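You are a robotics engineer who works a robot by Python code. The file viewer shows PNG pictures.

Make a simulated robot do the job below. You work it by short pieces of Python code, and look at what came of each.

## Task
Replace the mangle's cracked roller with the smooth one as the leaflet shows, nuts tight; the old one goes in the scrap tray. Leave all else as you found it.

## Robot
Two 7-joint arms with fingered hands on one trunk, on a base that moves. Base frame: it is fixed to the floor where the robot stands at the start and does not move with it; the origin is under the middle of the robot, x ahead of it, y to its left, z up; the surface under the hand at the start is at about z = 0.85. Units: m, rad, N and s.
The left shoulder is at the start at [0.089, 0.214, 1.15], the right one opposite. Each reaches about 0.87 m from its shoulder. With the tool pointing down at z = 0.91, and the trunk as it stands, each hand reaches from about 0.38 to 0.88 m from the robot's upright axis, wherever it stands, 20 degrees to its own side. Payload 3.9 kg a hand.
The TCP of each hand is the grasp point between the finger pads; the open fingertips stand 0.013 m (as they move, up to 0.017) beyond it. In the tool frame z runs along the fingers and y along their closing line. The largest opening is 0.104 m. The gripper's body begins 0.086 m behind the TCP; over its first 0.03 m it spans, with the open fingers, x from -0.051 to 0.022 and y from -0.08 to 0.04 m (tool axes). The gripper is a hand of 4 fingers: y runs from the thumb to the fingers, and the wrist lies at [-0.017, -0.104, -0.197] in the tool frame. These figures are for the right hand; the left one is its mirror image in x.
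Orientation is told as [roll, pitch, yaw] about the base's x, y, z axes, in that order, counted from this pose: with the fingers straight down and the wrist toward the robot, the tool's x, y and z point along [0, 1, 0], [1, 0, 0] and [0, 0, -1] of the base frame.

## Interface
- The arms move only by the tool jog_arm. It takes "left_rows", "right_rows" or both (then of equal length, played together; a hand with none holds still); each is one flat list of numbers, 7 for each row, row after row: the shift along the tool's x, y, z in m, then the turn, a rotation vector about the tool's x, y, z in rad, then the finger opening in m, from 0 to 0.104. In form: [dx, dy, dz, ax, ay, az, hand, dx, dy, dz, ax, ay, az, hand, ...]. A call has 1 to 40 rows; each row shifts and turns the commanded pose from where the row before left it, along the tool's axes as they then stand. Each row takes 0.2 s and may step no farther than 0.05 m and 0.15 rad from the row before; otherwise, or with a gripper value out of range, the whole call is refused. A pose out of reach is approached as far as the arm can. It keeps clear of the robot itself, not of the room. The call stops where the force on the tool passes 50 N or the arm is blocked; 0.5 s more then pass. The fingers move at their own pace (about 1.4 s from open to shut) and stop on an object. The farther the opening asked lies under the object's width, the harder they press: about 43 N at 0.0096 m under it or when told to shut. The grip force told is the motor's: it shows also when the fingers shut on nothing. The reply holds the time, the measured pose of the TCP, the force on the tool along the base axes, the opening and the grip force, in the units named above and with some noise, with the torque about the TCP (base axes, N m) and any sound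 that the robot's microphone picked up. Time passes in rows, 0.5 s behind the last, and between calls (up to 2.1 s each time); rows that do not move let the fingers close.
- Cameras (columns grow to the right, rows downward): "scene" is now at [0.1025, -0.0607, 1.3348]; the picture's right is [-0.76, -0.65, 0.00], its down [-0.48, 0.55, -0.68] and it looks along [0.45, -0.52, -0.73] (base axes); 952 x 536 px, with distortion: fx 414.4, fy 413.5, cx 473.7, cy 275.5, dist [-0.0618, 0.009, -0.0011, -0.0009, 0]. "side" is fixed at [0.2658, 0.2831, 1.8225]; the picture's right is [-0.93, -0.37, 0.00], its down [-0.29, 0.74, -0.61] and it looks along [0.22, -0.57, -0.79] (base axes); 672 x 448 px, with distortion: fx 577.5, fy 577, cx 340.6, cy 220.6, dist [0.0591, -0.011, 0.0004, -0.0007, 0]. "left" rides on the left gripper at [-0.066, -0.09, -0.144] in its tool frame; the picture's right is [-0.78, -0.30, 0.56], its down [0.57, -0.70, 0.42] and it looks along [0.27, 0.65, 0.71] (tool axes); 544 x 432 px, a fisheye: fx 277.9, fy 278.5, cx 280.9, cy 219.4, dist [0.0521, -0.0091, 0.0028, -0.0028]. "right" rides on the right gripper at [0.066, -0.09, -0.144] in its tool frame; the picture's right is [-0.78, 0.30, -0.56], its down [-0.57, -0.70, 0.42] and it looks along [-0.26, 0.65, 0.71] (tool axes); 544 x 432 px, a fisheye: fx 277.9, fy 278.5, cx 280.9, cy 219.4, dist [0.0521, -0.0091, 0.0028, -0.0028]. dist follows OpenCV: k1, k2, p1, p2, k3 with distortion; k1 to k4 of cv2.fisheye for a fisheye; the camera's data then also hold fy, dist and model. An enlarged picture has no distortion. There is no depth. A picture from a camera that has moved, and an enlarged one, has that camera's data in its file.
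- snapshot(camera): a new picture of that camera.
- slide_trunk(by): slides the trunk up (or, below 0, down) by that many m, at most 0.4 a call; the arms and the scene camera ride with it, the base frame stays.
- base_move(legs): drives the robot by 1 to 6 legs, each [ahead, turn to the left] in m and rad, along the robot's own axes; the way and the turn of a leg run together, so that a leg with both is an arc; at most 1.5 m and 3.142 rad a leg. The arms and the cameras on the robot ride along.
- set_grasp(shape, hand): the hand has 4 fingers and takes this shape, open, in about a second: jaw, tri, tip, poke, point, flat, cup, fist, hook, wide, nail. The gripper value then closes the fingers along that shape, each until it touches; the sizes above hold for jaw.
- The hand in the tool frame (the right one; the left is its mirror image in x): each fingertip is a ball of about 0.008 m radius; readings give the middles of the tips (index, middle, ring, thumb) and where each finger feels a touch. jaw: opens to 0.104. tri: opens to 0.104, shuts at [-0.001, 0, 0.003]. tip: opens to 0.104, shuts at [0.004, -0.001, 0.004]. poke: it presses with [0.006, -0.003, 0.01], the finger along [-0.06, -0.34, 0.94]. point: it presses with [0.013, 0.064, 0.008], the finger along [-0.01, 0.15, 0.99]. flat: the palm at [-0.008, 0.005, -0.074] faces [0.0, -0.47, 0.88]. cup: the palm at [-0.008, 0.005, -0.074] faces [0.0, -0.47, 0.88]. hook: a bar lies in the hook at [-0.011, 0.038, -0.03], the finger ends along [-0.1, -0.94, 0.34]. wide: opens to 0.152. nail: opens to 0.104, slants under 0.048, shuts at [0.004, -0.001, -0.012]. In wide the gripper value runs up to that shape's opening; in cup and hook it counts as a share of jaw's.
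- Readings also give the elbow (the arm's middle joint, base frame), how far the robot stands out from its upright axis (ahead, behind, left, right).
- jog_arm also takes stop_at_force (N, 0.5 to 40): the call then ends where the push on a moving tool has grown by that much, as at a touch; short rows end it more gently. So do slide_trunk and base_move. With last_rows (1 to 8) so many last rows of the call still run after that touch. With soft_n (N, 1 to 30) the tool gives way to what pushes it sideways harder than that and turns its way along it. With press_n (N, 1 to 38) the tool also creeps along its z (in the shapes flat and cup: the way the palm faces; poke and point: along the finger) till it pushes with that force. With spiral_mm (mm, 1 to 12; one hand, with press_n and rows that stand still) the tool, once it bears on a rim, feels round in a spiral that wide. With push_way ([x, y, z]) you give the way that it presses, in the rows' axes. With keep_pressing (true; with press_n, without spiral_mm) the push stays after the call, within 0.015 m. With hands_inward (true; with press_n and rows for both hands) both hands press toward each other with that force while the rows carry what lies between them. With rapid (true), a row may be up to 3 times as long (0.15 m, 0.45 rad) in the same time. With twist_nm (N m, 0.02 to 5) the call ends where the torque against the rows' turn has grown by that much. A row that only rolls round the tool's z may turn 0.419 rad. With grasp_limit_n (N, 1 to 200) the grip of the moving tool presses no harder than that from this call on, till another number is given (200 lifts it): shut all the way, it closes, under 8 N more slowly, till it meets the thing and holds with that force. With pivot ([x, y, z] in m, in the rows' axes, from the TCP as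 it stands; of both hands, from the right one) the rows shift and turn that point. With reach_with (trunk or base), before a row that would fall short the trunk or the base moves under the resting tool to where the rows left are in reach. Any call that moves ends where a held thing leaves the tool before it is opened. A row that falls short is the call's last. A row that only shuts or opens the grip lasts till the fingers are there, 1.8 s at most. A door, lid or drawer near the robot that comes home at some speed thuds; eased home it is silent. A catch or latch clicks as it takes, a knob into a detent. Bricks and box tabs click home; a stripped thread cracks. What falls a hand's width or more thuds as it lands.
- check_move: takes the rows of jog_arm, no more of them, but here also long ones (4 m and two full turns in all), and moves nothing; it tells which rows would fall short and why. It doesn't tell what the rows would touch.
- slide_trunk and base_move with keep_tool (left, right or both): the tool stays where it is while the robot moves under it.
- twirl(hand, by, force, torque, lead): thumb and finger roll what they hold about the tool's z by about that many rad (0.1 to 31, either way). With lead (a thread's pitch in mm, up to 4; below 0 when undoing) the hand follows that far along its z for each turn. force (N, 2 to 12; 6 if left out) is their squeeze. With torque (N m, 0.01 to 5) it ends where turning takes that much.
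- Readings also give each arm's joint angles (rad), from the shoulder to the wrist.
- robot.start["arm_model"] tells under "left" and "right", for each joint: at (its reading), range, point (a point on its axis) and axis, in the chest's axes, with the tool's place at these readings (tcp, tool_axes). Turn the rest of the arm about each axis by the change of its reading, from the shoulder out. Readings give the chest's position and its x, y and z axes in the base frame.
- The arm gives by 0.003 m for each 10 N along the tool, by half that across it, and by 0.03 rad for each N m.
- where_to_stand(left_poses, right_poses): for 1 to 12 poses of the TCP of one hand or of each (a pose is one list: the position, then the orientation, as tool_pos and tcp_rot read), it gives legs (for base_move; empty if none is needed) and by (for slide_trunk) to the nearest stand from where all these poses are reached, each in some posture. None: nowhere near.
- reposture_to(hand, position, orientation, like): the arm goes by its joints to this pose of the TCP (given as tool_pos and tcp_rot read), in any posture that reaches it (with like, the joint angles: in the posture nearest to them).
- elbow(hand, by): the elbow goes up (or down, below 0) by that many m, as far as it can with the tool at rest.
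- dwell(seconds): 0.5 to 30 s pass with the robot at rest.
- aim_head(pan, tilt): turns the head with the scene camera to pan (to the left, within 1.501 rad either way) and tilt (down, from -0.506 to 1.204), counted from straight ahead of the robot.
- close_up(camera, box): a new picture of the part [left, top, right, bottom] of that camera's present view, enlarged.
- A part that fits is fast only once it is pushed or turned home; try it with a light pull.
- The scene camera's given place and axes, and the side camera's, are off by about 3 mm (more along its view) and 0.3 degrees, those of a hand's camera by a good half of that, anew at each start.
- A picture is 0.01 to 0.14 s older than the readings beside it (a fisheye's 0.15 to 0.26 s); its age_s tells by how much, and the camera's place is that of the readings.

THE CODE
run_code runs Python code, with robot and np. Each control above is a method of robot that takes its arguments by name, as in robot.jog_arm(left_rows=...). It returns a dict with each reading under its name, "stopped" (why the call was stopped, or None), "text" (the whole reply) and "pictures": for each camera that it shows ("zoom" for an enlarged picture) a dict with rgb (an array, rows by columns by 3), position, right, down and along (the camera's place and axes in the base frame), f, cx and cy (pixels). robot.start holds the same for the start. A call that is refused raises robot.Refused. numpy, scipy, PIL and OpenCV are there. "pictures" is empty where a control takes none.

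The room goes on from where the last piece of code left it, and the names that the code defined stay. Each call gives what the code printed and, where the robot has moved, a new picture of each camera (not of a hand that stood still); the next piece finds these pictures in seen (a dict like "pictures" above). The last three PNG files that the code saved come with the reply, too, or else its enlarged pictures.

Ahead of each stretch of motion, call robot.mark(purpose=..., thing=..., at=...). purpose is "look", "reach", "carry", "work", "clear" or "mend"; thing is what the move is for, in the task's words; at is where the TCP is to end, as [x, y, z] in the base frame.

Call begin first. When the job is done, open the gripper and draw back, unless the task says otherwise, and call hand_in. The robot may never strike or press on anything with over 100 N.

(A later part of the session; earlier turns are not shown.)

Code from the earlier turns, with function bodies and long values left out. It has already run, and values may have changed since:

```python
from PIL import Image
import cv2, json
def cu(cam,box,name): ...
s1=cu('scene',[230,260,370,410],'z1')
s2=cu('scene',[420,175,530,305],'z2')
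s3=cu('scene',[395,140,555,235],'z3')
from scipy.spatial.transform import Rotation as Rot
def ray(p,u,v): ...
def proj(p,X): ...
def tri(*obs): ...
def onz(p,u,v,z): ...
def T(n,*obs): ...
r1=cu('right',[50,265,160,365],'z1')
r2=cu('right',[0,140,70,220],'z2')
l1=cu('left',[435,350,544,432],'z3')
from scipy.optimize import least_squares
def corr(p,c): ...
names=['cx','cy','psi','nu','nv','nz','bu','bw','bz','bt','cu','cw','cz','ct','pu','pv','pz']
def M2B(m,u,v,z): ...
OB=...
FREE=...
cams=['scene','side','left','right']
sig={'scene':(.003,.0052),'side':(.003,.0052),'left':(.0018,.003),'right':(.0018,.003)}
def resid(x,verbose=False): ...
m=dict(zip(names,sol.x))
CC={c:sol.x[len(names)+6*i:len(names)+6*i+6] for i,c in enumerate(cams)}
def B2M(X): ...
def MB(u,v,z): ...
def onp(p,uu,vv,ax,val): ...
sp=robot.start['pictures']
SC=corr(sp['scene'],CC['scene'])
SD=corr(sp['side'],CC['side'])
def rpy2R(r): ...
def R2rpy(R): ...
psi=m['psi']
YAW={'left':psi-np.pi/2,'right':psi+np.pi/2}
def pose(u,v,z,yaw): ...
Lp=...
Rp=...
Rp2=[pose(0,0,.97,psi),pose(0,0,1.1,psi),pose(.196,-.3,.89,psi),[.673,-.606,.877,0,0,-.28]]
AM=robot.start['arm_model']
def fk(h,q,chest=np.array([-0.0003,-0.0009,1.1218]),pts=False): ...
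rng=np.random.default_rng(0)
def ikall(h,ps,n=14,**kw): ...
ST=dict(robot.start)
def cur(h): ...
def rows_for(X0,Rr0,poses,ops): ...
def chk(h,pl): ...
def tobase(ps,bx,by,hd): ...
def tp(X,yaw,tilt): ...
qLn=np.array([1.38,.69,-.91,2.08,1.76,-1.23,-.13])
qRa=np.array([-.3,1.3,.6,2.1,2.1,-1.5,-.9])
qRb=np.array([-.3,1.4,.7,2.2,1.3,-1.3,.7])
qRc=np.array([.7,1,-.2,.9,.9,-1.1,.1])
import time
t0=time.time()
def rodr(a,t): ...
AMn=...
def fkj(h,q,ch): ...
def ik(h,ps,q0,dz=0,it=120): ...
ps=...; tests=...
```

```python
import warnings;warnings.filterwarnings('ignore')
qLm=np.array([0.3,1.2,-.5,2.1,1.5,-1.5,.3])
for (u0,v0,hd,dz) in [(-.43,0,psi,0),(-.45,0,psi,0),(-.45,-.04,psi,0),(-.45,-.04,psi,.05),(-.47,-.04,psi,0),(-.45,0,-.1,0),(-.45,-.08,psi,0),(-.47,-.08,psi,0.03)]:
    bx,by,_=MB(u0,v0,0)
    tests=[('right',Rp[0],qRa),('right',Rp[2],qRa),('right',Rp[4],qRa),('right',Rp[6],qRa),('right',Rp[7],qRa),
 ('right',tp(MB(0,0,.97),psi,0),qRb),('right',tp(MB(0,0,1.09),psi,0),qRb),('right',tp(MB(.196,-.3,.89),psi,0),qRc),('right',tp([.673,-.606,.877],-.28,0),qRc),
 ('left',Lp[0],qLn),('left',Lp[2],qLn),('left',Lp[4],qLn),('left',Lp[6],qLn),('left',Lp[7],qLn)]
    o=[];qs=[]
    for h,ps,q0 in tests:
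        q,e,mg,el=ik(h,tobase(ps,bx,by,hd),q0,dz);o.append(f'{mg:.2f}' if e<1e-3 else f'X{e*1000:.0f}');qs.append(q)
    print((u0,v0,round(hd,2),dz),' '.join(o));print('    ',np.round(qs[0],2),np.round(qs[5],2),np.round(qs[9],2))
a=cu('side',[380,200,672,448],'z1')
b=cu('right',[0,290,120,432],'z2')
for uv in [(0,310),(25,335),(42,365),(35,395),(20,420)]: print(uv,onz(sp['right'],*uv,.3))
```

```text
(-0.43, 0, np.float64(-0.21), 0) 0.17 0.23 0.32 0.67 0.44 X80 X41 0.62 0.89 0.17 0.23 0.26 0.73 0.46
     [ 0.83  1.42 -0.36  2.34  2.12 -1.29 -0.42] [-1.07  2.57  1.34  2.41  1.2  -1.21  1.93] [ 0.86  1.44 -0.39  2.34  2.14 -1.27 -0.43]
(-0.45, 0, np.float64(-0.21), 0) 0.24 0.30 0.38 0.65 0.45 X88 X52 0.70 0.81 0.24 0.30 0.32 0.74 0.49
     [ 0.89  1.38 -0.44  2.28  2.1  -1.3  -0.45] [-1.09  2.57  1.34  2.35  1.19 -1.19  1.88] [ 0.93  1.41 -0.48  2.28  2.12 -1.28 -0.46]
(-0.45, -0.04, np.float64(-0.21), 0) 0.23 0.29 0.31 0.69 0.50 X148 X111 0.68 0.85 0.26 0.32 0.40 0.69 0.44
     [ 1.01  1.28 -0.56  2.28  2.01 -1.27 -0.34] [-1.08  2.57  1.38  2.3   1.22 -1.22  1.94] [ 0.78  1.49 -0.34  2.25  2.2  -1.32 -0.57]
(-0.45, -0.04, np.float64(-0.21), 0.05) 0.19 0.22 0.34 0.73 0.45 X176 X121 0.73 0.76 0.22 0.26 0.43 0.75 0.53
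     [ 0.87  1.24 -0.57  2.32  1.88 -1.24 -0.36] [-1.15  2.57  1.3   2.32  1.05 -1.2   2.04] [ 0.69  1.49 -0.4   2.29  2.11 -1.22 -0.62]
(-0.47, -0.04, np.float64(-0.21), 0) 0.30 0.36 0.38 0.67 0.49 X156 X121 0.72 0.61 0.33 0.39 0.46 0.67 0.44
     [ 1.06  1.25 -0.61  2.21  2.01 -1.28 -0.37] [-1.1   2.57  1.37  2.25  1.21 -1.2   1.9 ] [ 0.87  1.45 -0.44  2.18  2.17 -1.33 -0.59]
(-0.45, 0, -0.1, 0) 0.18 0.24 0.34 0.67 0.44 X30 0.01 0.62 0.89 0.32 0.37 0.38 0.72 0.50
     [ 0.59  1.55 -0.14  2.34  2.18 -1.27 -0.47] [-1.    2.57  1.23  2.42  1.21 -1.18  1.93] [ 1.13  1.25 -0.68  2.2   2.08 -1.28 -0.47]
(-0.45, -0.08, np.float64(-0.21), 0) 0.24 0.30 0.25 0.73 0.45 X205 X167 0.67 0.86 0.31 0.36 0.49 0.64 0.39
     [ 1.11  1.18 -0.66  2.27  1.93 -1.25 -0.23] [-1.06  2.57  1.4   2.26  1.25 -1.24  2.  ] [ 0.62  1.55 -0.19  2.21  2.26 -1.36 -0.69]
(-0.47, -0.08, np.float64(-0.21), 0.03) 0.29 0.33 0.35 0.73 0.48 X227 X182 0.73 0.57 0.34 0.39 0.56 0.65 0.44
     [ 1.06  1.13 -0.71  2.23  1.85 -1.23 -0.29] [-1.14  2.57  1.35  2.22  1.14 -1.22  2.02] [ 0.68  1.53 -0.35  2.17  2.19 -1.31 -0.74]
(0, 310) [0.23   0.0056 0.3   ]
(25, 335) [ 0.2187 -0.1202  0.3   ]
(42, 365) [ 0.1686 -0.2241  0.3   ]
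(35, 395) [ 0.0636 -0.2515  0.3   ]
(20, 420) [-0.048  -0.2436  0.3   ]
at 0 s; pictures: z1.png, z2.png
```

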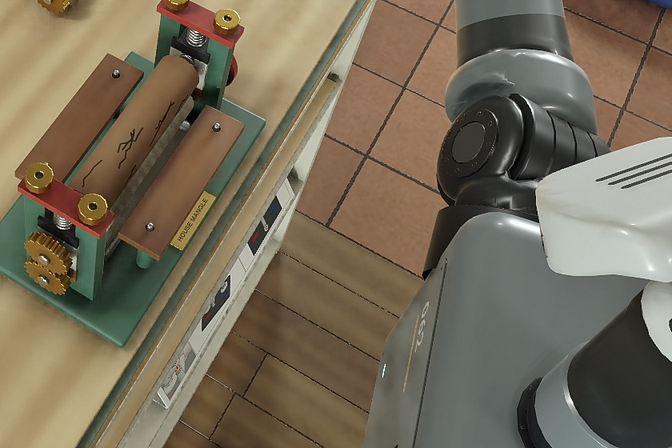

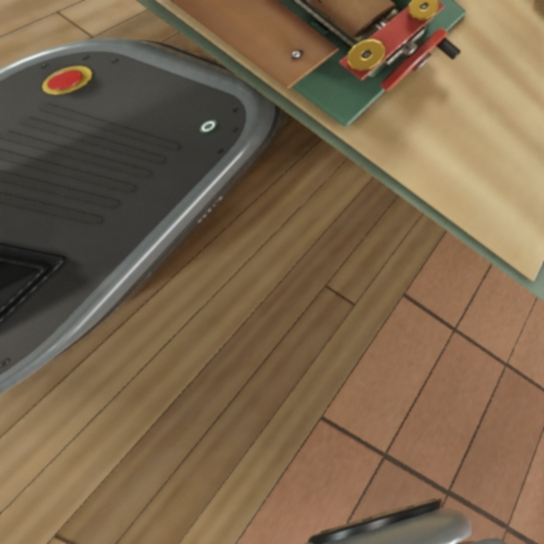

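```python
def follow(h,pl,q0,stand,dz=0,n=5):
    q=q0;out=[];prev=None
    for ps in pl:
        b=np.array(tobase(ps,*stand))
        for t in (np.linspace(0,1,n+1)[1:] if prev is not None else [1]):
            p=b if prev is None else prev+(b-prev)*t
            q,e,mg,el=ik(h,list(p),q,dz,it=35 if prev is not None else 120)
        prev=b;out.append((q,e,mg,el))
    return out
for (u0,v0,hd,dz) in [(-.45,0,psi,0),(-.47,-.02,psi,0),(-.48,-.04,psi,0),(-.48,-.04,psi,.05),(-.47,-.04,-.1,0),(-.5,-.04,psi,0)]:
    bx,by,_=MB(u0,v0,0)
    pl=[Rp[2],Rp[0],Rp[7],Rp[4],Rp[7],tp(MB(0,0,1.09),psi,0),tp(MB(0,0,.97),psi,0),tp(MB(0,0,1.09),psi,0),tp([.673,-.606,.877],-.28,0),tp(MB(.196,-.3,.89),psi,0),tp(MB(0,0,1.09),psi,0)]
    o=follow('right',pl,np.array([.9,1.4,-.4,2.3,2.1,-1.3,-.4]),(bx,by,hd),dz)
    print((u0,v0,round(hd,2),dz),' '.join(f'{mg:.2f}' if e<1e-3 else f'X{e*1000:.0f}' for q,e,mg,el in o));print('    ',np.round(o[5][0],2),np.round(o[6][0],2),np.round(o[6][3],2))
```

```text
(-0.45, 0, np.float64(-0.21), 0) 0.30 0.24 0.45 0.38 0.43 0.16 0.07 0.15 0.90 0.64 0.15
     [ 1.77  1.04 -1.18  2.36  1.38 -1.61  1.7 ] [ 1.78  1.01 -1.59  2.44  1.07 -1.4   1.91] [ 0.32 -0.36  1.24]
(-0.47, -0.02, np.float64(-0.21), 0) 0.36 0.30 0.48 0.41 0.45 0.26 0.17 0.25 0.67 0.71 0.25
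     [ 1.8   0.97 -1.23  2.26  1.36 -1.59  1.69] [ 1.84  0.93 -1.63  2.34  1.1  -1.35  1.9 ] [ 0.33 -0.34  1.25]
(-0.48, -0.04, np.float64(-0.21), 0) 0.39 0.34 0.51 0.41 0.48 0.33 0.25 0.32 0.44 0.75 0.33
     [ 1.85  0.9  -1.27  2.18  1.36 -1.57  1.69] [ 1.88  0.86 -1.65  2.27  1.12 -1.33  1.91] [ 0.34 -0.32  1.26]
(-0.48, -0.04, np.float64(-0.21), 0.05) 0.33 0.30 0.55 0.45 0.55 0.28 0.26 0.27 X13 X1219 X757
     [ 1.69  0.86 -1.27  2.23  1.19 -1.6   1.73] [ 1.73  0.81 -1.68  2.25  0.96 -1.35  1.95] [ 0.35 -0.31  1.27]
(-0.47, -0.04, -0.1, 0) 0.28 0.22 0.50 0.33 0.48 0.21 0.12 0.21 0.90 0.60 0.21
     [ 1.81  1.05 -1.24  2.3   1.38 -1.63  1.75] [ 1.86  1.01 -1.67  2.39  1.11 -1.38  1.97] [ 0.32 -0.35  1.26]
(-0.5, -0.04, np.float64(-0.21), 0) 0.47 0.41 0.51 0.48 0.48 0.39 0.31 0.38 X30 X1244 X737
     [ 1.84  0.89 -1.29  2.12  1.34 -1.55  1.65] [ 1.85  0.85 -1.65  2.2   1.12 -1.31  1.86] [ 0.34 -0.31  1.25]
at 0 s; pictures: none, as the robot has not moved
```

```python
print('door frame at table height',onp(SC,563,178,1,-.505),onp(SC,592,60,1,-.505),onp(SC,620,70,1,-.505))
print('wall end side cam',onp(SD,423,118,1,-.505),onp(SD,445,60,1,-.505),onp(SD,438,120,1,-.505))
print('basket',onz(SD,622,185,0),onz(SC,805,270,.25),onz(SC,885,388,0))
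print('counter',onz(SD,575,100,0),onz(SC,820,50,1.0),onz(SC,952,92,1.0))
print('leaflet top',tri((SC,216,62),(corr(sp['left'],CC['left']),409,78)))
print('left cabinet',onz(sp['left'],218,335,0),onz(sp['left'],218,400,0))
STAND=(*MB(-.465,-.055,0)[:2],psi);print(STAND)
hovL=tobase(pose(-.027,.12,1.15,YAW['left']),*STAND);hovR=tobase(pose(-.027,-.12,1.15,YAW['right']),*STAND)
print(np.array(hovL),np.array(hovR))
qh,e,mg,el=ik('left',hovL,qLn);print(qh,e,mg,el)
qh2,e,mg,el=ik('right',hovR,np.array([.9,1.4,-.4,2.3,2.1,-1.3,-.4]));print(qh2,e,mg,el)
o=follow('left',[Lp[2],Lp[0],Lp[3],Lp[7],Lp[4],Lp[6]],qh,STAND);print([(np.round(q,2),round(mg,2),np.round(el,2)) for q,e,mg,el in o])
chk('right',[hovR])
```

```text
door frame at table height [ 0.1795 -0.505   0.8237] [ 0.161  -0.505   1.0746] [ 0.1006 -0.505   1.0758]
wall end side cam [ 0.1844 -0.505   0.8474] [ 0.1544 -0.505   1.0307] [ 0.1453 -0.505   0.8608]
basket [-0.2373 -1.6015  0.    ] [-0.1616 -1.6691  0.25  ] [-0.6038 -1.5664  0.    ]
counter [ 0.0136 -2.0645  0.    ] [ 0.1528 -1.4701  1.    ] [-0.1265 -1.3947  1.    ]
leaflet top (array([ 0.8214, -0.3013,  1.1133]), [np.float64(0.6), np.float64(0.6)])
left cabinet [1.2426 1.1272 0.    ] [0.8195 1.2549 0.    ]
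(np.float64(-0.07609889953181044), np.float64(-0.19825798681269846), np.float64(-0.21091387776430226))
[ 0.438   0.175   1.15    0.      0.     -1.5708] [ 0.438  -0.065   1.15    0.      0.      1.5708]
[ 1.1528  1.4714 -0.4264  2.0078  2.355  -1.5347 -0.5239] 2.9504581591051765e-16 0.47243841456692914 [0.2126 0.4772 1.1865]
[ 1.4009  1.24   -0.6491  2.0473  2.2072 -1.4047 -0.2883] 1.3877787807814457e-17 0.46596735337508965 [ 0.2765 -0.4331  1.1966]
[(array([ 0.93,  1.49, -0.37,  2.13,  2.27, -1.41, -0.59]), np.float64(0.38), array([0.2 , 0.49, 1.16])), (array([ 0.8 ,  1.49, -0.37,  2.19,  2.2 , -1.34, -0.63]), np.float64(0.33), array([0.19, 0.49, 1.15])), (array([ 0.8 ,  1.41, -0.49,  2.13,  2.09, -1.3 , -0.69]), np.float64(0.38), array([0.2 , 0.49, 1.13])), (array([ 0.75,  1.63, -0.29,  1.84,  2.37, -1.59, -0.94]), np.float64(0.42), array([0.16, 0.5 , 1.17])), (array([ 0.2 ,  1.56, -0.26,  2.04,  2.13, -1.22, -1.16]), np.float64(0.48), array([0.12, 0.51, 1.12])), (array([ 0.76,  1.21, -0.64,  1.53,  1.97, -1.42, -1.2 ]), np.float64(0.59), array([0.23, 0.47, 1.07]))]
every row is in reach
right fingertips at the last pose, as now bent (base frame): [[0.426, -0.006, 1.147], [0.449, -0.005, 1.146], [0.473, -0.006, 1.15], [0.438, -0.125, 1.149]]
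at 0 s; pictures: scene, side
```

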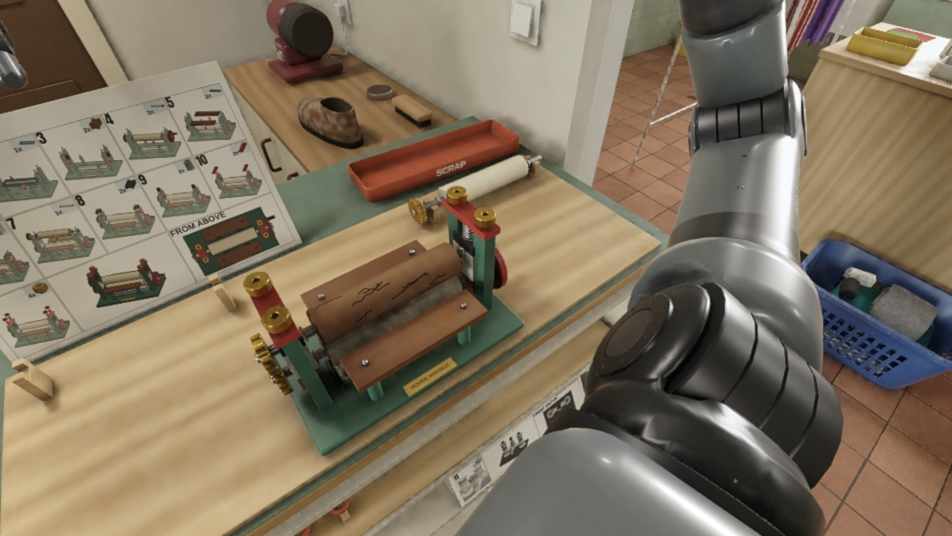

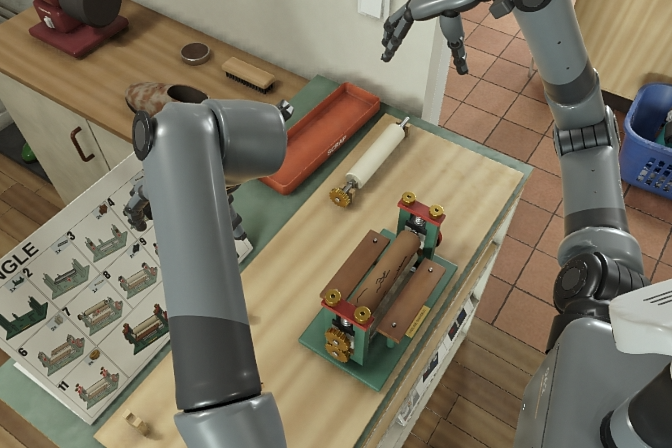

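```python
LOG=[]
def upd(r,show=True,hands=('left','right')):
    for k,v in r.items():
        if k!='pictures': ST[k]=v
    LOG.append(r.get('text'))
    if show:
        print('t',r.get('time'),'stopped:',r.get('stopped'))
        for h in hands:
            if h+'_tool_pos' in r:
                print(' ',h,'uvz',B2M(r[h+'_tool_pos']),'rpy',np.array(r[h+'_tcp_rot'])-[0,0,psi],'F',r[h+'_wrist_force'],'T',r[h+'_wrist_torque'],'w',r[h+'_gripper_width'],'g',r[h+'_grasp_force'])
        known=('time','left_','right_','trunk travel','robot x','stands out','chest','head pan')
        for ln in r.get('text','').split('\n'):
            if ln and (not ln.startswith(known) or 'touch' in ln or 'mean' in ln): print('  |',ln)
    return r
from scipy.spatial.transform import Slerp
def path(h,wps,op,step=.04,astep=.12,blend=.03,op0=None):
    """flowing path through waypoints [(X,R)], corners rounded; returns poses and openings"""
    X0,Rr=cur(h);Xs=[X0]+[np.array(w[0],float) for w in wps];Rs=[Rr]+[w[1] for w in wps]
    dens=[];n=60
    for i in range(len(Xs)-1):
        for t in np.linspace(0,1,n,endpoint=False): dens.append(i+t)
    dens=np.array(dens+[len(Xs)-1.]);Xs=np.array(Xs)
    D=np.stack([np.interp(dens,np.arange(len(Xs)),Xs[:,k]) for k in range(3)],1)
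    for i in range(1,len(Xs)-1):
        la,lb=np.linalg.norm(Xs[i]-Xs[i-1]),np.linalg.norm(Xs[i+1]-Xs[i])
        if min(la,lb)<1e-4: continue
        b=min(blend,la*.45,lb*.45);ta,tb=i-b/la,i+b/lb
        A=Xs[i]+(Xs[i-1]-Xs[i])*b/la;B=Xs[i]+(Xs[i+1]-Xs[i])*b/lb
        for k in np.where((dens>ta)&(dens<tb))[0]:
            s=.5*(dens[k]-ta)/(i-ta) if dens[k]<i else .5+.5*(dens[k]-i)/(tb-i)
            D[k]=(1-s)**2*A+2*s*(1-s)*Xs[i]+s*s*B
    sl=Slerp(np.arange(len(Xs)),Rot.from_matrix(Rs));RD=sl(dens)
    c=np.maximum(np.linalg.norm(np.diff(D,axis=0),axis=1)/step,(RD[:-1].inv()*RD[1:]).magnitude()/astep)+1e-9
    C=np.r_[0,np.cumsum(c)];N=max(1,int(np.ceil(C[-1])))
    if N>=3:
        N+=1;w=np.ones(N);w[0]=.55;w[-1]=.45;ss=np.cumsum(w)/w.sum()*C[-1]
    else: ss=np.linspace(0,C[-1],N+1)[1:]
    ts=np.interp(ss,C,dens)
    poses=[(np.array([np.interp(t,dens,D[:,k]) for k in range(3)]),sl(min(t,len(Xs)-1)).as_matrix()) for t in ts]
    return poses,[op]*len(poses)
def go(h,wps,op,hold=0,show=True,step=.04,astep=.12,blend=.03,**kw):
    poses,ops=path(h,wps,op,step,astep,blend)
    poses+= [poses[-1]]*hold;ops+=[op]*hold
    return upd(robot.jog_arm(**{h+'_rows':rows_for(*cur(h),poses,ops)},**kw),show,(h,))
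def mark(p,t,X): robot.mark(purpose=p,thing=t,at=[float(a) for a in X])
mark('reach','nuts',hovL[:3])
r=upd(robot.reposture_to(hand='left',position=[float(a) for a in hovL[:3]],orientation=[0,0,-np.pi/2],like=[1.3,1.3,-.6,2.0,2.2,-1.5,-.45]))
print(r['left_joint angles'],r['left_elbow'])
r=upd(robot.set_grasp(shape='tip',hand='left'),False);print(r['left_fingertips'])
mark('reach','nuts',hovR[:3])
r=upd(robot.set_grasp(shape='tip',hand='right'),False);print(r['right_fingertips'])
r=go('right',[(hovR[:3],rpy2R(hovR[3:]))],.045,step=.045,astep=.14)
print(r['text'])
```

```text
t 5.6 stopped: None
  left uvz [-0.0395  0.4176  1.1502] rpy [ 0.004   0.     -1.3601] F [1.2, -0.8, 0.4] T [-0.01, 0.03, -0.02] w 0.1037 g 0.1
  right uvz [ 0.0705 -0.2072  1.2545] rpy [ 0.     -0.001   0.2109] F [1.4, -0.8, -0.4] T [-0.01, 0.01, 0.0] w 0.1036 g 0.2
[1.161, 1.478, -0.435, 2.009, 2.358, -1.532, -0.529] [0.21, 0.4787, 1.1895]
[[-0.0113, 0.0583, 0.0027], [0.0105, -0.0044, -0.0409], [0.0298, -0.007, -0.0507], [0.0004, -0.0601, 0.0007]]
[[0.0124, 0.0574, 0.0027], [-0.0105, -0.0026, -0.0404], [-0.0294, -0.007, -0.0508], [-0.0004, -0.0602, 0.0016]]
t 10.6 stopped: None
  right uvz [0.0079 0.1825 1.1512] rpy [-0.001   0.      1.7789] F [-0.5, 0.1, -0.1] T [0.02, -0.02, 0.0] w 0.0432 g 0.0
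  | right joints allow a turn about the tool's z of: [3.665, -2.443]
time: 10.6
left_tool_pos: [0.4388, 0.1745, 1.1503]
left_tcp_rot: [0.005, 0.0, -1.571]
left_wrist_force: [0.6, -0.4, -0.7]
left_wrist_torque: [-0.02, -0.02, 0.02]
left_gripper_width: 0.0981
left_grasp_force: 0.1
left_shape: tip
left_fingertips: [[-0.0113, 0.0583, 0.0027], [0.0104, -0.0037, -0.0461], [0.0294, -0.0067, -0.0535], [0.0004, -0.0601, 0.0007]]
left_joint angles: [1.155, 1.48, -0.435, 2.014, 2.358, -1.525, -0.532]
left_elbow: [0.2134, 0.479, 1.1869]
right_tool_pos: [0.436, -0.065, 1.1512]
right_tcp_rot: [-0.001, 0.0, 1.568]
right_wrist_force: [-0.5, 0.1, -0.1]
right_wrist_torque: [0.02, -0.02, 0.0]
right_gripper_width: 0.0432
right_grasp_force: 0.0
right_shape: tip
right_fingertips: [[0.0093, 0.0285, 0.0041], [-0.0111, -0.0028, -0.0451], [-0.0305, -0.0065, -0.0541], [0.0006, -0.0311, 0.0017]]
right_joint angles: [1.213, 1.054, -0.398, 2.063, 2.047, -1.574, -0.182]
right_elbow: [0.3063, -0.4121, 1.1437]
right joints allow a turn about the tool's z of: [3.665, -2.443]
trunk travel left (down, up): [-0.575, 0.365]
robot x, y, heading: [-0.0018, -0.0011, -0.004]
stands out: [0.501, 0.235, 0.549, 0.493]
chest position: [-0.0005, -0.0016, 1.1232]
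chest axes: [[1.0, 0.0, 0.0], [0.0, 1.0, 0.0004], [0.0, -0.0004, 1.0]]
head pan, tilt: [-0.859, 0.817]
at 11 s; pictures: scene, right, left, side
```

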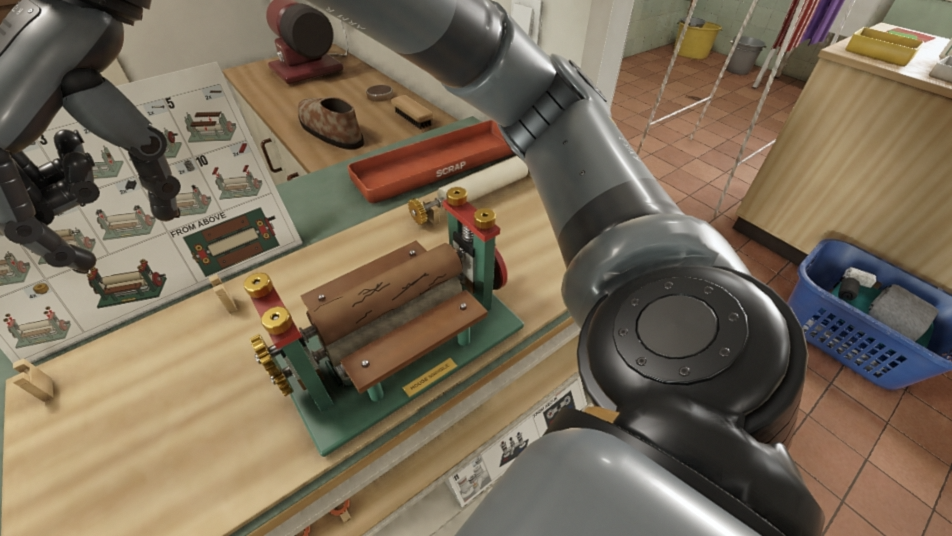

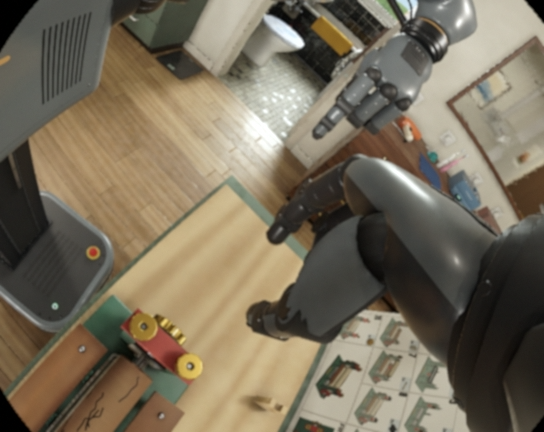

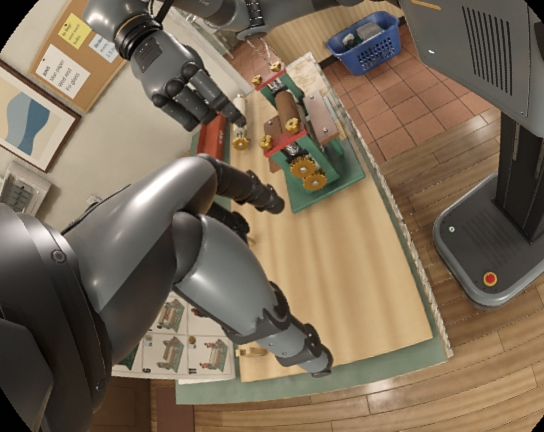

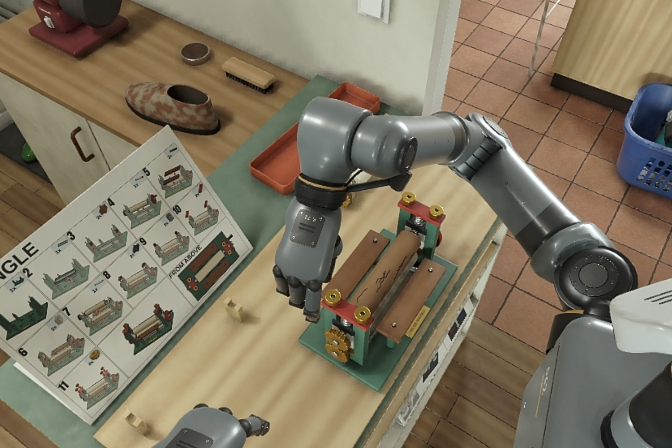

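```python
r3=cu('right',[105,295,220,400],'z1')
l2=cu('left',[250,105,345,205],'z2')
s4=cu('scene',[40,150,200,290],'z3')
ST_cal1=dict(ST)
```

```text
at 11 s; pictures: z1.png, z2.png, z3.png
```

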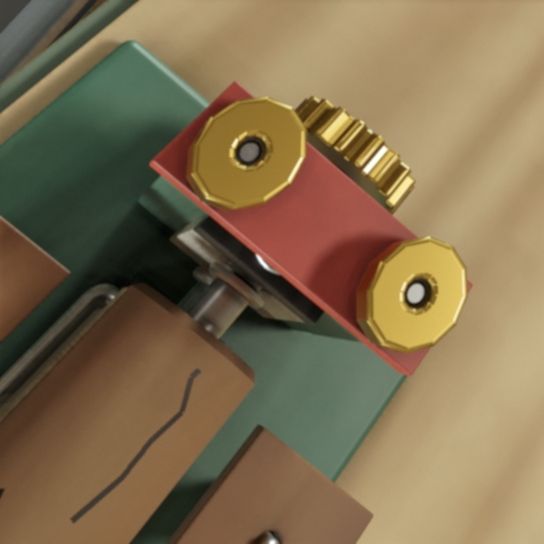

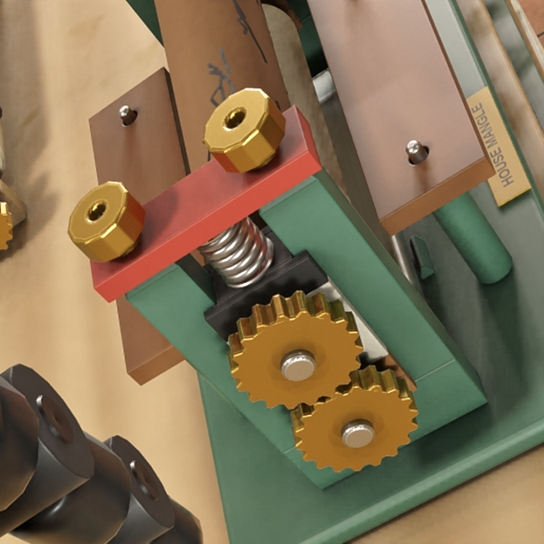

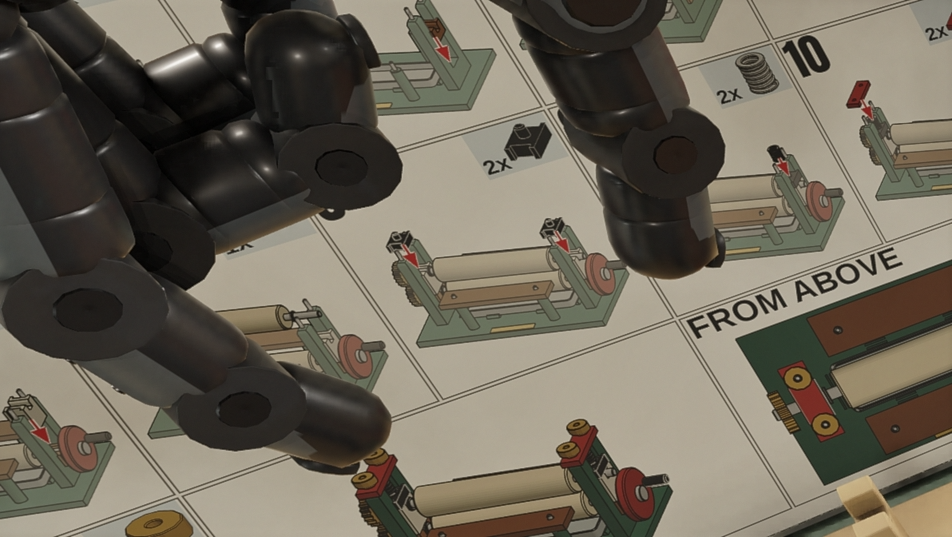

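```python
mark('reach','nuts',MB(-.027,-.12,1.15))
a=np.arctan2(STAND[1],STAND[0]);d=np.hypot(*STAND[:2])
r=upd(robot.base_move(legs=[[0,float(a)],[float(d),0],[0,float(psi-a)]]))
print(r['robot x, y, heading'],r['chest position'],r['chest axes'])
r=upd(robot.aim_head(pan=0.1,tilt=0.8))
```

```text
t 21.1 stopped: None
  left uvz [-0.026   0.1473  1.1508] rpy [ 0.001  -0.001  -1.5201] F [-0.2, 0.4, 0.4] T [-0.04, 0.02, -0.05] w 0.0981 g 0.2
  right uvz [-0.0157 -0.0909  1.1505] rpy [-0.001   0.003   1.6229] F [-0.2, -1.1, -0.3] T [-0.01, 0.01, 0.01] w 0.0432 g 0.1
[-0.0658, -0.1972, -0.159] [-0.0653, -0.1953, 1.1237] [[0.9877, -0.1566, -0.0001], [0.1566, 0.9877, 0.0001], [0.0001, -0.0001, 1.0]]
t 22.7 stopped: None
  left uvz [-0.0259  0.1471  1.1508] rpy [ 0.001  -0.001  -1.5201] F [-0.6, -0.2, 0.2] T [0.01, -0.03, -0.02] w 0.0981 g 0.1
  right uvz [-0.0158 -0.0912  1.1506] rpy [-0.001   0.003   1.6229] F [-0.5, -0.5, 0.0] T [-0.01, -0.03, 0.02] w 0.0432 g 0.1
at 23 s; pictures: scene, right, left, side
```

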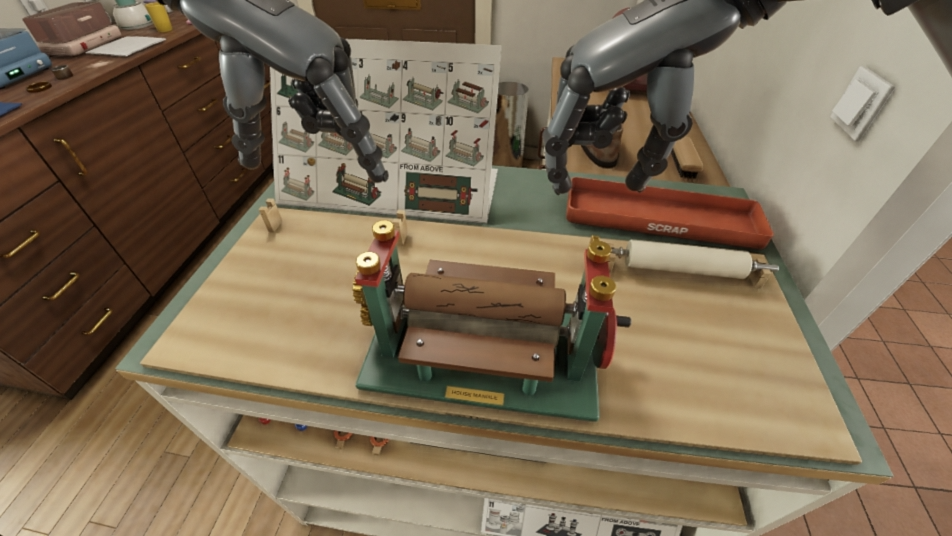

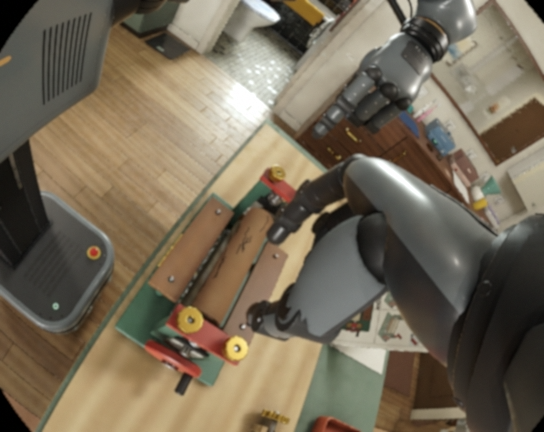

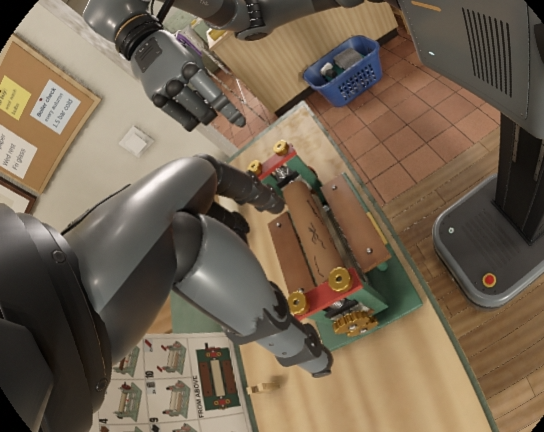

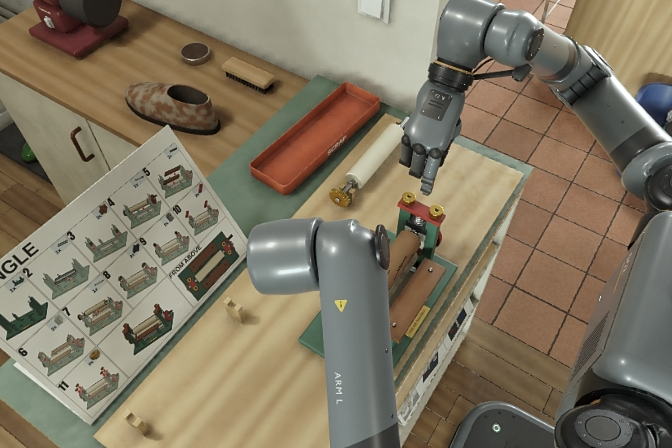

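```python
STAND=(-0.0653,-0.1953,-0.1572)
pl=[Rp[2],Rp[0],Rp[7],Rp[4],Rp[7],tp(MB(0,0,1.09),psi,0),tp(MB(0,0,.97),psi,0),tp(MB(0,0,1.09),psi,0),tp([.673,-.606,.877],-.28,0),tp(MB(.196,-.3,.89),psi,0),tp(MB(0,0,1.09),psi,0)]
o=follow('right',pl,np.array(ST['right_joint angles']),STAND,0);print(' '.join(f'{mg:.2f}' if e<1e-3 else f'X{e*1000:.0f}' for q,e,mg,el in o))
chk('right',pl)
r4=cu('right',[145,290,260,400],'z1')
l3=cu('left',[275,250,385,350],'z2')
s5=cu('scene',[340,205,650,385],'z3')
```

```text
0.27 0.21 0.49 0.29 0.48 0.24 0.15 0.24 0.89 0.58 0.24
every row is in reach
right fingertips at the last pose, as now bent (base frame): [[0.42, -0.239, 1.086], [0.385, -0.252, 1.135], [0.377, -0.27, 1.144], [0.359, -0.236, 1.087]]
at 23 s; pictures: scene, side, z1.png, z2.png, z3.png
```

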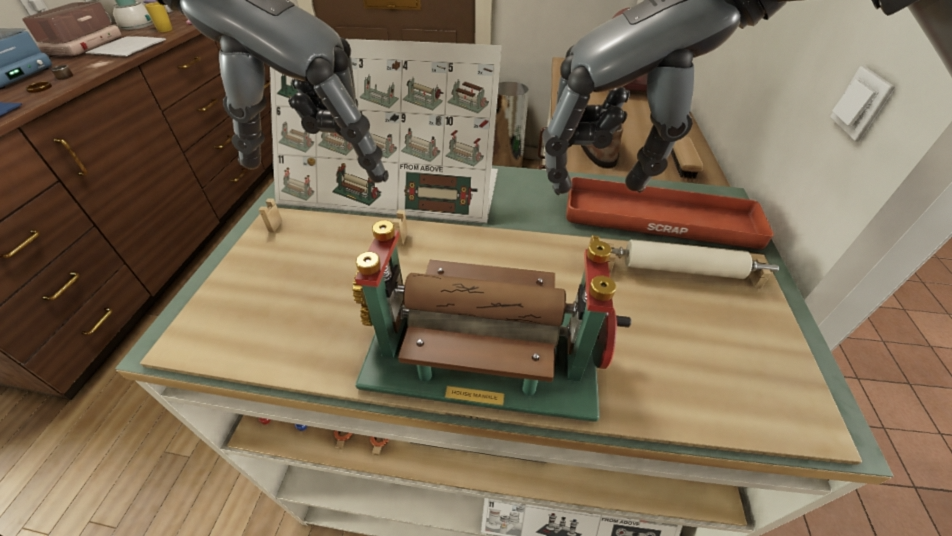

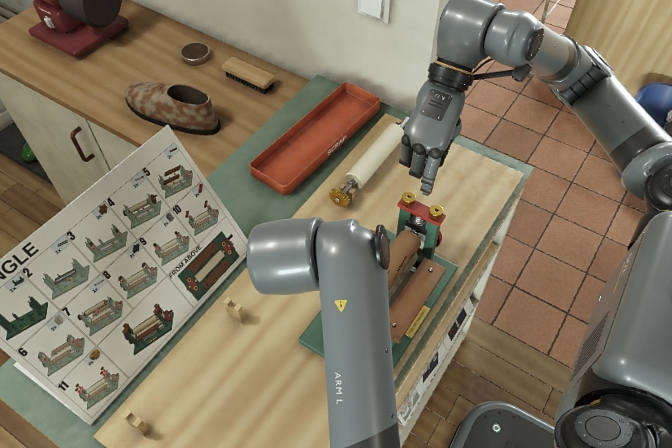

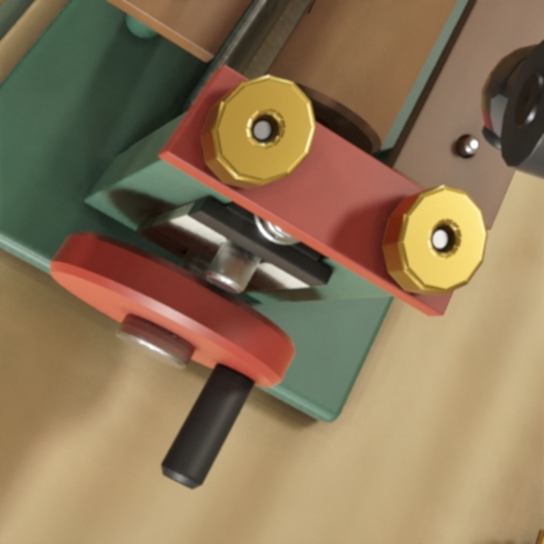

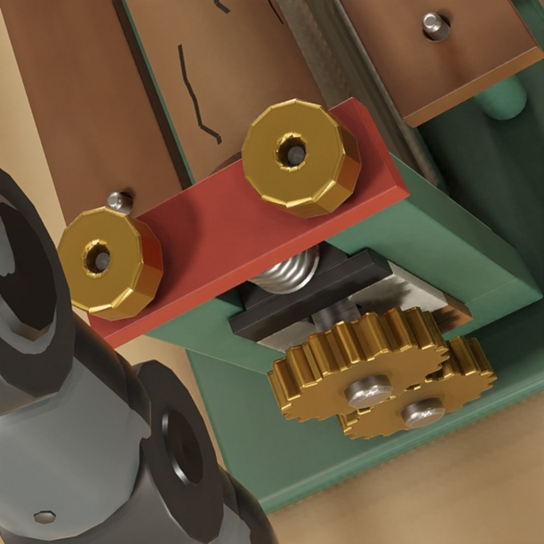

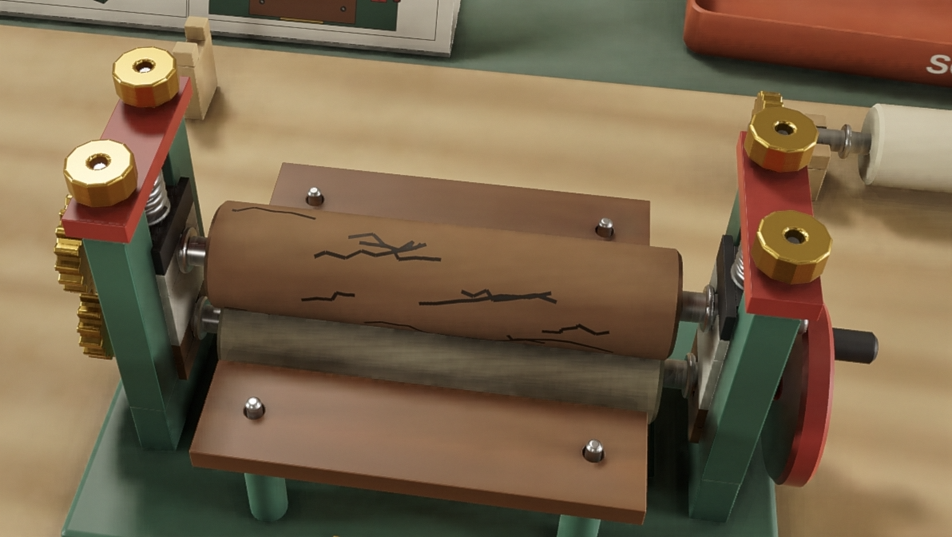

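```python
def corrc(p,c):
    q=dict(p);A=np.stack([np.array(p[k],float) for k in('right','down','along')],1)
    q['position']=np.array(p['position'])+A@c[:3];A2=A@rodr(c[3:]/(np.linalg.norm(c[3:])+1e-12),np.linalg.norm(c[3:]))
    q['right'],q['down'],q['along']=A2.T
    return q
OB2=[(fn,list(o)) for fn,o in OB]
OB2[0][1].extend([('right',r3,419,293),('left',l2,97,211),('left',l3,97,258),('scene',s5,143,65)])
OB2[1][1].extend([('right',r3,251,150),('left',l2,234,119),('left',l3,292,151),('scene',s5,98,161)])
OB2[2][1].extend([('right',r4,444,237),('scene',s5,785,127)])
OB2[3][1].extend([('right',r4,266,128),('scene',s5,795,235)])
OB2[4][1].extend([('right',r3,235,82),('left',l2,305,143),('left',l3,389,185),('scene',s5,62,219)])
OB2[5][1].extend([('right',r3,150,163),('left',l2,293,106),('left',l3,353,96),('scene',s5,125,226)])
OB2[6][1].extend([('left',l2,95,288),('left',l3,103,338)])
OB2[7][1].extend([('right',r3,410,372),('scene',s5,190,78)])
OB2[9][1].extend([('left',l2,322,168),('left',l3,409,194),('scene',s5,68,236)])
OB2[10][1].extend([('right',r4,223,66),('scene',s5,750,297)])
OB2[11][1].extend([('scene',s5,746,314)])
OB2[12][1].extend([('right',r4,164,150),('scene',s5,822,303)])
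OB2[13][1].extend([('scene',s5,740,131)])
OB2[14][1].extend([('right',r4,446,306)])
OB2[21][1].extend([('left',l2,414,146),('left',l3,431,21),('scene',s5,253,403)])
OB2[22][1].extend([('left',l2,125,110),('left',l3,117,200),('scene',s5,314,191)])
OB2[23][1].extend([('right',r4,471,144),('scene',s5,606,223)])
OB2[24][1].extend([('scene',s5,594,446)])
FREE2=[list(f) for f in FREE];FREE2[2]+=[('left',l2,298,367),('left',l3,369,395)];FREE2[3]+=[('left',l2,358,436),('left',l3,424,415)]
grp={}
for g,ps in enumerate([[s1,s2,s3],[s5],[r1,r2],[r3],[r4],[l1],[l2],[l3]]):
    for p in ps: grp[id(p)]=g
NG=8
def resid2(x,verbose=False):
    mm=dict(zip(names,x));n=len(names);C={c:x[n+6*i:n+6*i+6] for i,c in enumerate(cams)};G=x[n+24:].reshape(NG,6)
    cache={}
    def cc(c,p):
        if id(p) not in cache: cache[id(p)]=corrc(p,C[c]+(G[grp[id(p)]] if id(p) in grp else 0))
        return cache[id(p)]
    r=[]
    for k,(fn,obs) in enumerate(OB2):
        X=M2B(mm,*fn(mm))
        for c,p,u,v in obs:
            o,d=ray(cc(c,p),u,v);e=np.cross(d,X-o);r+=list(e/(0.0003 if k<4 else .0005))
            if verbose and np.linalg.norm(e)>.0008: print(k,c,u,v,round(np.linalg.norm(e)*1000,1))
    for obs in FREE2:
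        X,_=tri(*[(cc(c,p),u,v) for c,p,u,v in obs])
        for c,p,u,v in obs:
            o,d=ray(cc(c,p),u,v);r+=list(np.cross(d,X-o)/0.0006)
        if verbose: print('free',X)
    for c in cams: r+=list(C[c][:3]/sig[c][0])+list(C[c][3:]/sig[c][1])
    r+=list((G[:,:3]/.0004).ravel())+list((G[:,3:]/.0012).ravel())
    return np.array(r)
sol=least_squares(resid2,np.r_[[m[n] for n in names],np.zeros(24+6*NG)+1e-6],loss='soft_l1',x_scale=.001,max_nfev=25)
m=dict(zip(names,sol.x));print({k:round(float(v),4) for k,v in m.items()})
CK={c:sol.x[len(names)+6*i:len(names)+6*i+6] for i,c in enumerate(cams)}
GG=sol.x[len(names)+24:].reshape(NG,6)
print(CK,GG);resid2(sol.x,True)
cov=np.linalg.inv(sol.jac.T@sol.jac);print(np.sqrt(np.diag(cov))[:len(names)])
```

```text
{'cx': 0.3882, 'cy': -0.2418, 'psi': -0.2116, 'nu': 0.027, 'nv': 0.12, 'nz': 1.0382, 'bu': 0.0416, 'bw': 0.0117, 'bz': 1.0218, 'bt': 0.0085, 'cu': 0.0208, 'cw': 0.0125, 'cz': 0.9862, 'ct': 0.0136, 'pu': 0.0579, 'pv': 0.0651, 'pz': 0.9479}
{'scene': array([0.0001, 0.0002, 0.0072, 0.0009, 0.0028, 0.0026]), 'side': array([ 0.0002,  0.0011, -0.0004, -0.0032,  0.0022,  0.0023]), 'left': array([ 0.0006, -0.0002, -0.0024, -0.005 , -0.0025,  0.0004]), 'right': array([-0.0008,  0.0004, -0.0011, -0.0023,  0.0013,  0.0003])} [[-0.0001 -0.     -0.0001  0.     -0.0002  0.0004]
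 [ 0.0001  0.      0.0001  0.      0.0003 -0.0003]
 [-0.0002  0.0001 -0.     -0.0001 -0.0004 -0.0002]
 [-0.     -0.0002  0.      0.0003  0.0001  0.0003]
 [ 0.0002  0.0001 -0.0001 -0.0005  0.0006 -0.0001]
 [ 0.0001  0.     -0.0001  0.0001 -0.0001 -0.0005]
 [ 0.0002  0.      0.     -0.0005  0.0004  0.0001]
 [-0.0003 -0.     -0.     -0.0001 -0.0007  0.0004]]
4 left 305 143 2.4
4 left 389 185 1.5
6 left 103 338 1.4
7 left 164 109 1.4
14 right 446 306 2.0
20 side 356 260 1.3
22 left 125 110 74.3
free [ 0.549  -0.4237  0.8902]
free [ 0.4875 -0.7155  0.8887]
free [ 0.4205 -0.0894  0.9673]
free [ 0.4214 -0.09    0.9215]
[0.0004 0.0004 0.0014 0.0001 0.0002 0.0015 0.0001 0.0001 0.0016 0.0003
 0.0002 0.0003 0.0017 0.0006 0.0002 0.0002 0.0017]
at 23 s; pictures: none, as the robot has not moved
```

```python
psi=m['psi'];YAW={'left':psi-np.pi/2,'right':psi+np.pi/2}
RD={h:rpy2R([0,0,YAW[h]]) for h in YAW}
SG={'left':1,'right':-1}
def off(h,x=.0043,y=-.001,z=.003): return np.array([x*(-SG[h]),y,z])
def at(h,u,v,z,R=None,o=None):
    R=RD[h] if R is None else R;o=off(h) if o is None else o
    return (MB(u,v,z)-R@o,R)
def resample(h,poses,N):
    X0,Rr=cur(h);Xs=np.array([X0]+[p[0] for p in poses]);sl=Slerp(np.arange(len(Xs)),Rot.from_matrix([Rr]+[p[1] for p in poses]))
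    ts=np.linspace(0,len(poses),N+1)[1:]
    return [(np.array([np.interp(t,np.arange(len(Xs)),Xs[:,k]) for k in range(3)]),sl(t).as_matrix()) for t in ts]
def go2(W,OP,hold=0,show=True,step=.04,astep=.12,blend=.03,**kw):
    PS={h:path(h,W[h],OP[h],step,astep,blend)[0] for h in W};N=max(len(p) for p in PS.values())
    a={}
    for h in W:
        p=resample(h,PS[h],N);p+=[p[-1]]*hold;a[h+'_rows']=rows_for(*cur(h),p,[OP[h]]*len(p))
    return upd(robot.jog_arm(**a,**kw),show)
def tips(h):
    X,R=cur(h);return np.array([B2M(X+R@np.array(t)) for t in ST[h+'_fingertips']])[[0,3]]
def zoom(cam,X,half,name=None):
    p=robot.snapshot(camera=cam)['pictures'][cam];u,v=proj(corrc(p,CK[cam]),X)[0];H,Wd=p['rgb'].shape[:2]
    hx=half*(1.5 if cam in('scene','side') else 1);
    box=[int(max(0,min(u-hx,Wd-2*hx))),int(max(0,min(v-half,H-2*half)))];box+=[int(box[0]+2*hx),int(box[1]+2*half)]
    z=robot.close_up(camera=cam,box=box)['pictures']['zoom'];z=corrc(z,CK[cam])
    if name: Image.fromarray(z['rgb']).save(name+'.png')
    return z
def draw(z,pts,name,col=(0,255,0)):
    im=np.ascontiguousarray(z['rgb']).copy()
    for u,v in proj(z,np.array(pts)): cv2.drawMarker(im,(int(round(u)),int(round(v))),col,cv2.MARKER_CROSS,9,1)
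    if name: Image.fromarray(im).save(name+'.png')
    return im
mark('reach','nuts',at('right',-.027,-.12,1.056)[0])
r=go2({h:[at(h,-.027,SG[h]*.12,1.085),at(h,-.027,SG[h]*.12,1.056)] for h in SG},{h:.04 for h in SG},step=.03)
for h in SG: print(h,tips(h),ST[h+'_fingertips'])
def tipsB(h): return [MB(*t) for t in tips(h)]
zr=zoom('right',MB(-.027,-.12,1.04),60);draw(zr,[MB(-.027,-.12,1.038),MB(.027,-.12,1.038)]+tipsB('right'),'z1')
zl=zoom('left',MB(-.027,.12,1.04),60);draw(zl,[MB(-.027,.12,1.038),MB(.027,.12,1.038)]+tipsB('left'),'z2')
zs=zoom('scene',MB(-.027,0,1.04),100);draw(zs,[MB(a,b,1.038) for a in(-.027,.027) for b in(-.12,.12)]+tipsB('left')+tipsB('right'),'z3');
```

```text
t 24.2 stopped: None
  left uvz [-0.0226  0.1199  1.0585] rpy [-0.005   0.001  -1.5724] F [-0.3, 0.3, -0.1] T [-0.02, -0.02, 0.0] w 0.0395 g 0.1
  right uvz [-0.02   -0.1175  1.0593] rpy [0.     0.002  1.5756] F [0.5, -0.4, -0.3] T [0.0, 0.0, 0.01] w 0.0408 g 0.0
  | left joints allow a turn about the tool's z of: [2.618, -0.873]
  | right joints allow a turn about the tool's z of: [0.698, -2.967]
left [[-0.0309  0.0967  1.0544]
 [-0.023   0.1486  1.0555]] [[-0.0082, 0.0232, 0.0041], [0.0111, -0.0025, -0.046], [0.0294, -0.0067, -0.0535], [-0.0004, -0.0287, 0.003]]
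right [[-0.0292 -0.0914  1.0553]
 [-0.0205 -0.1458  1.0556]] [[0.0091, 0.0262, 0.0039], [-0.0111, -0.0028, -0.0451], [-0.0305, -0.0065, -0.0541], [0.0006, -0.0283, 0.0038]]
at 24 s; pictures: scene, right, left, side, z1.png, z2.png, z3.png
```

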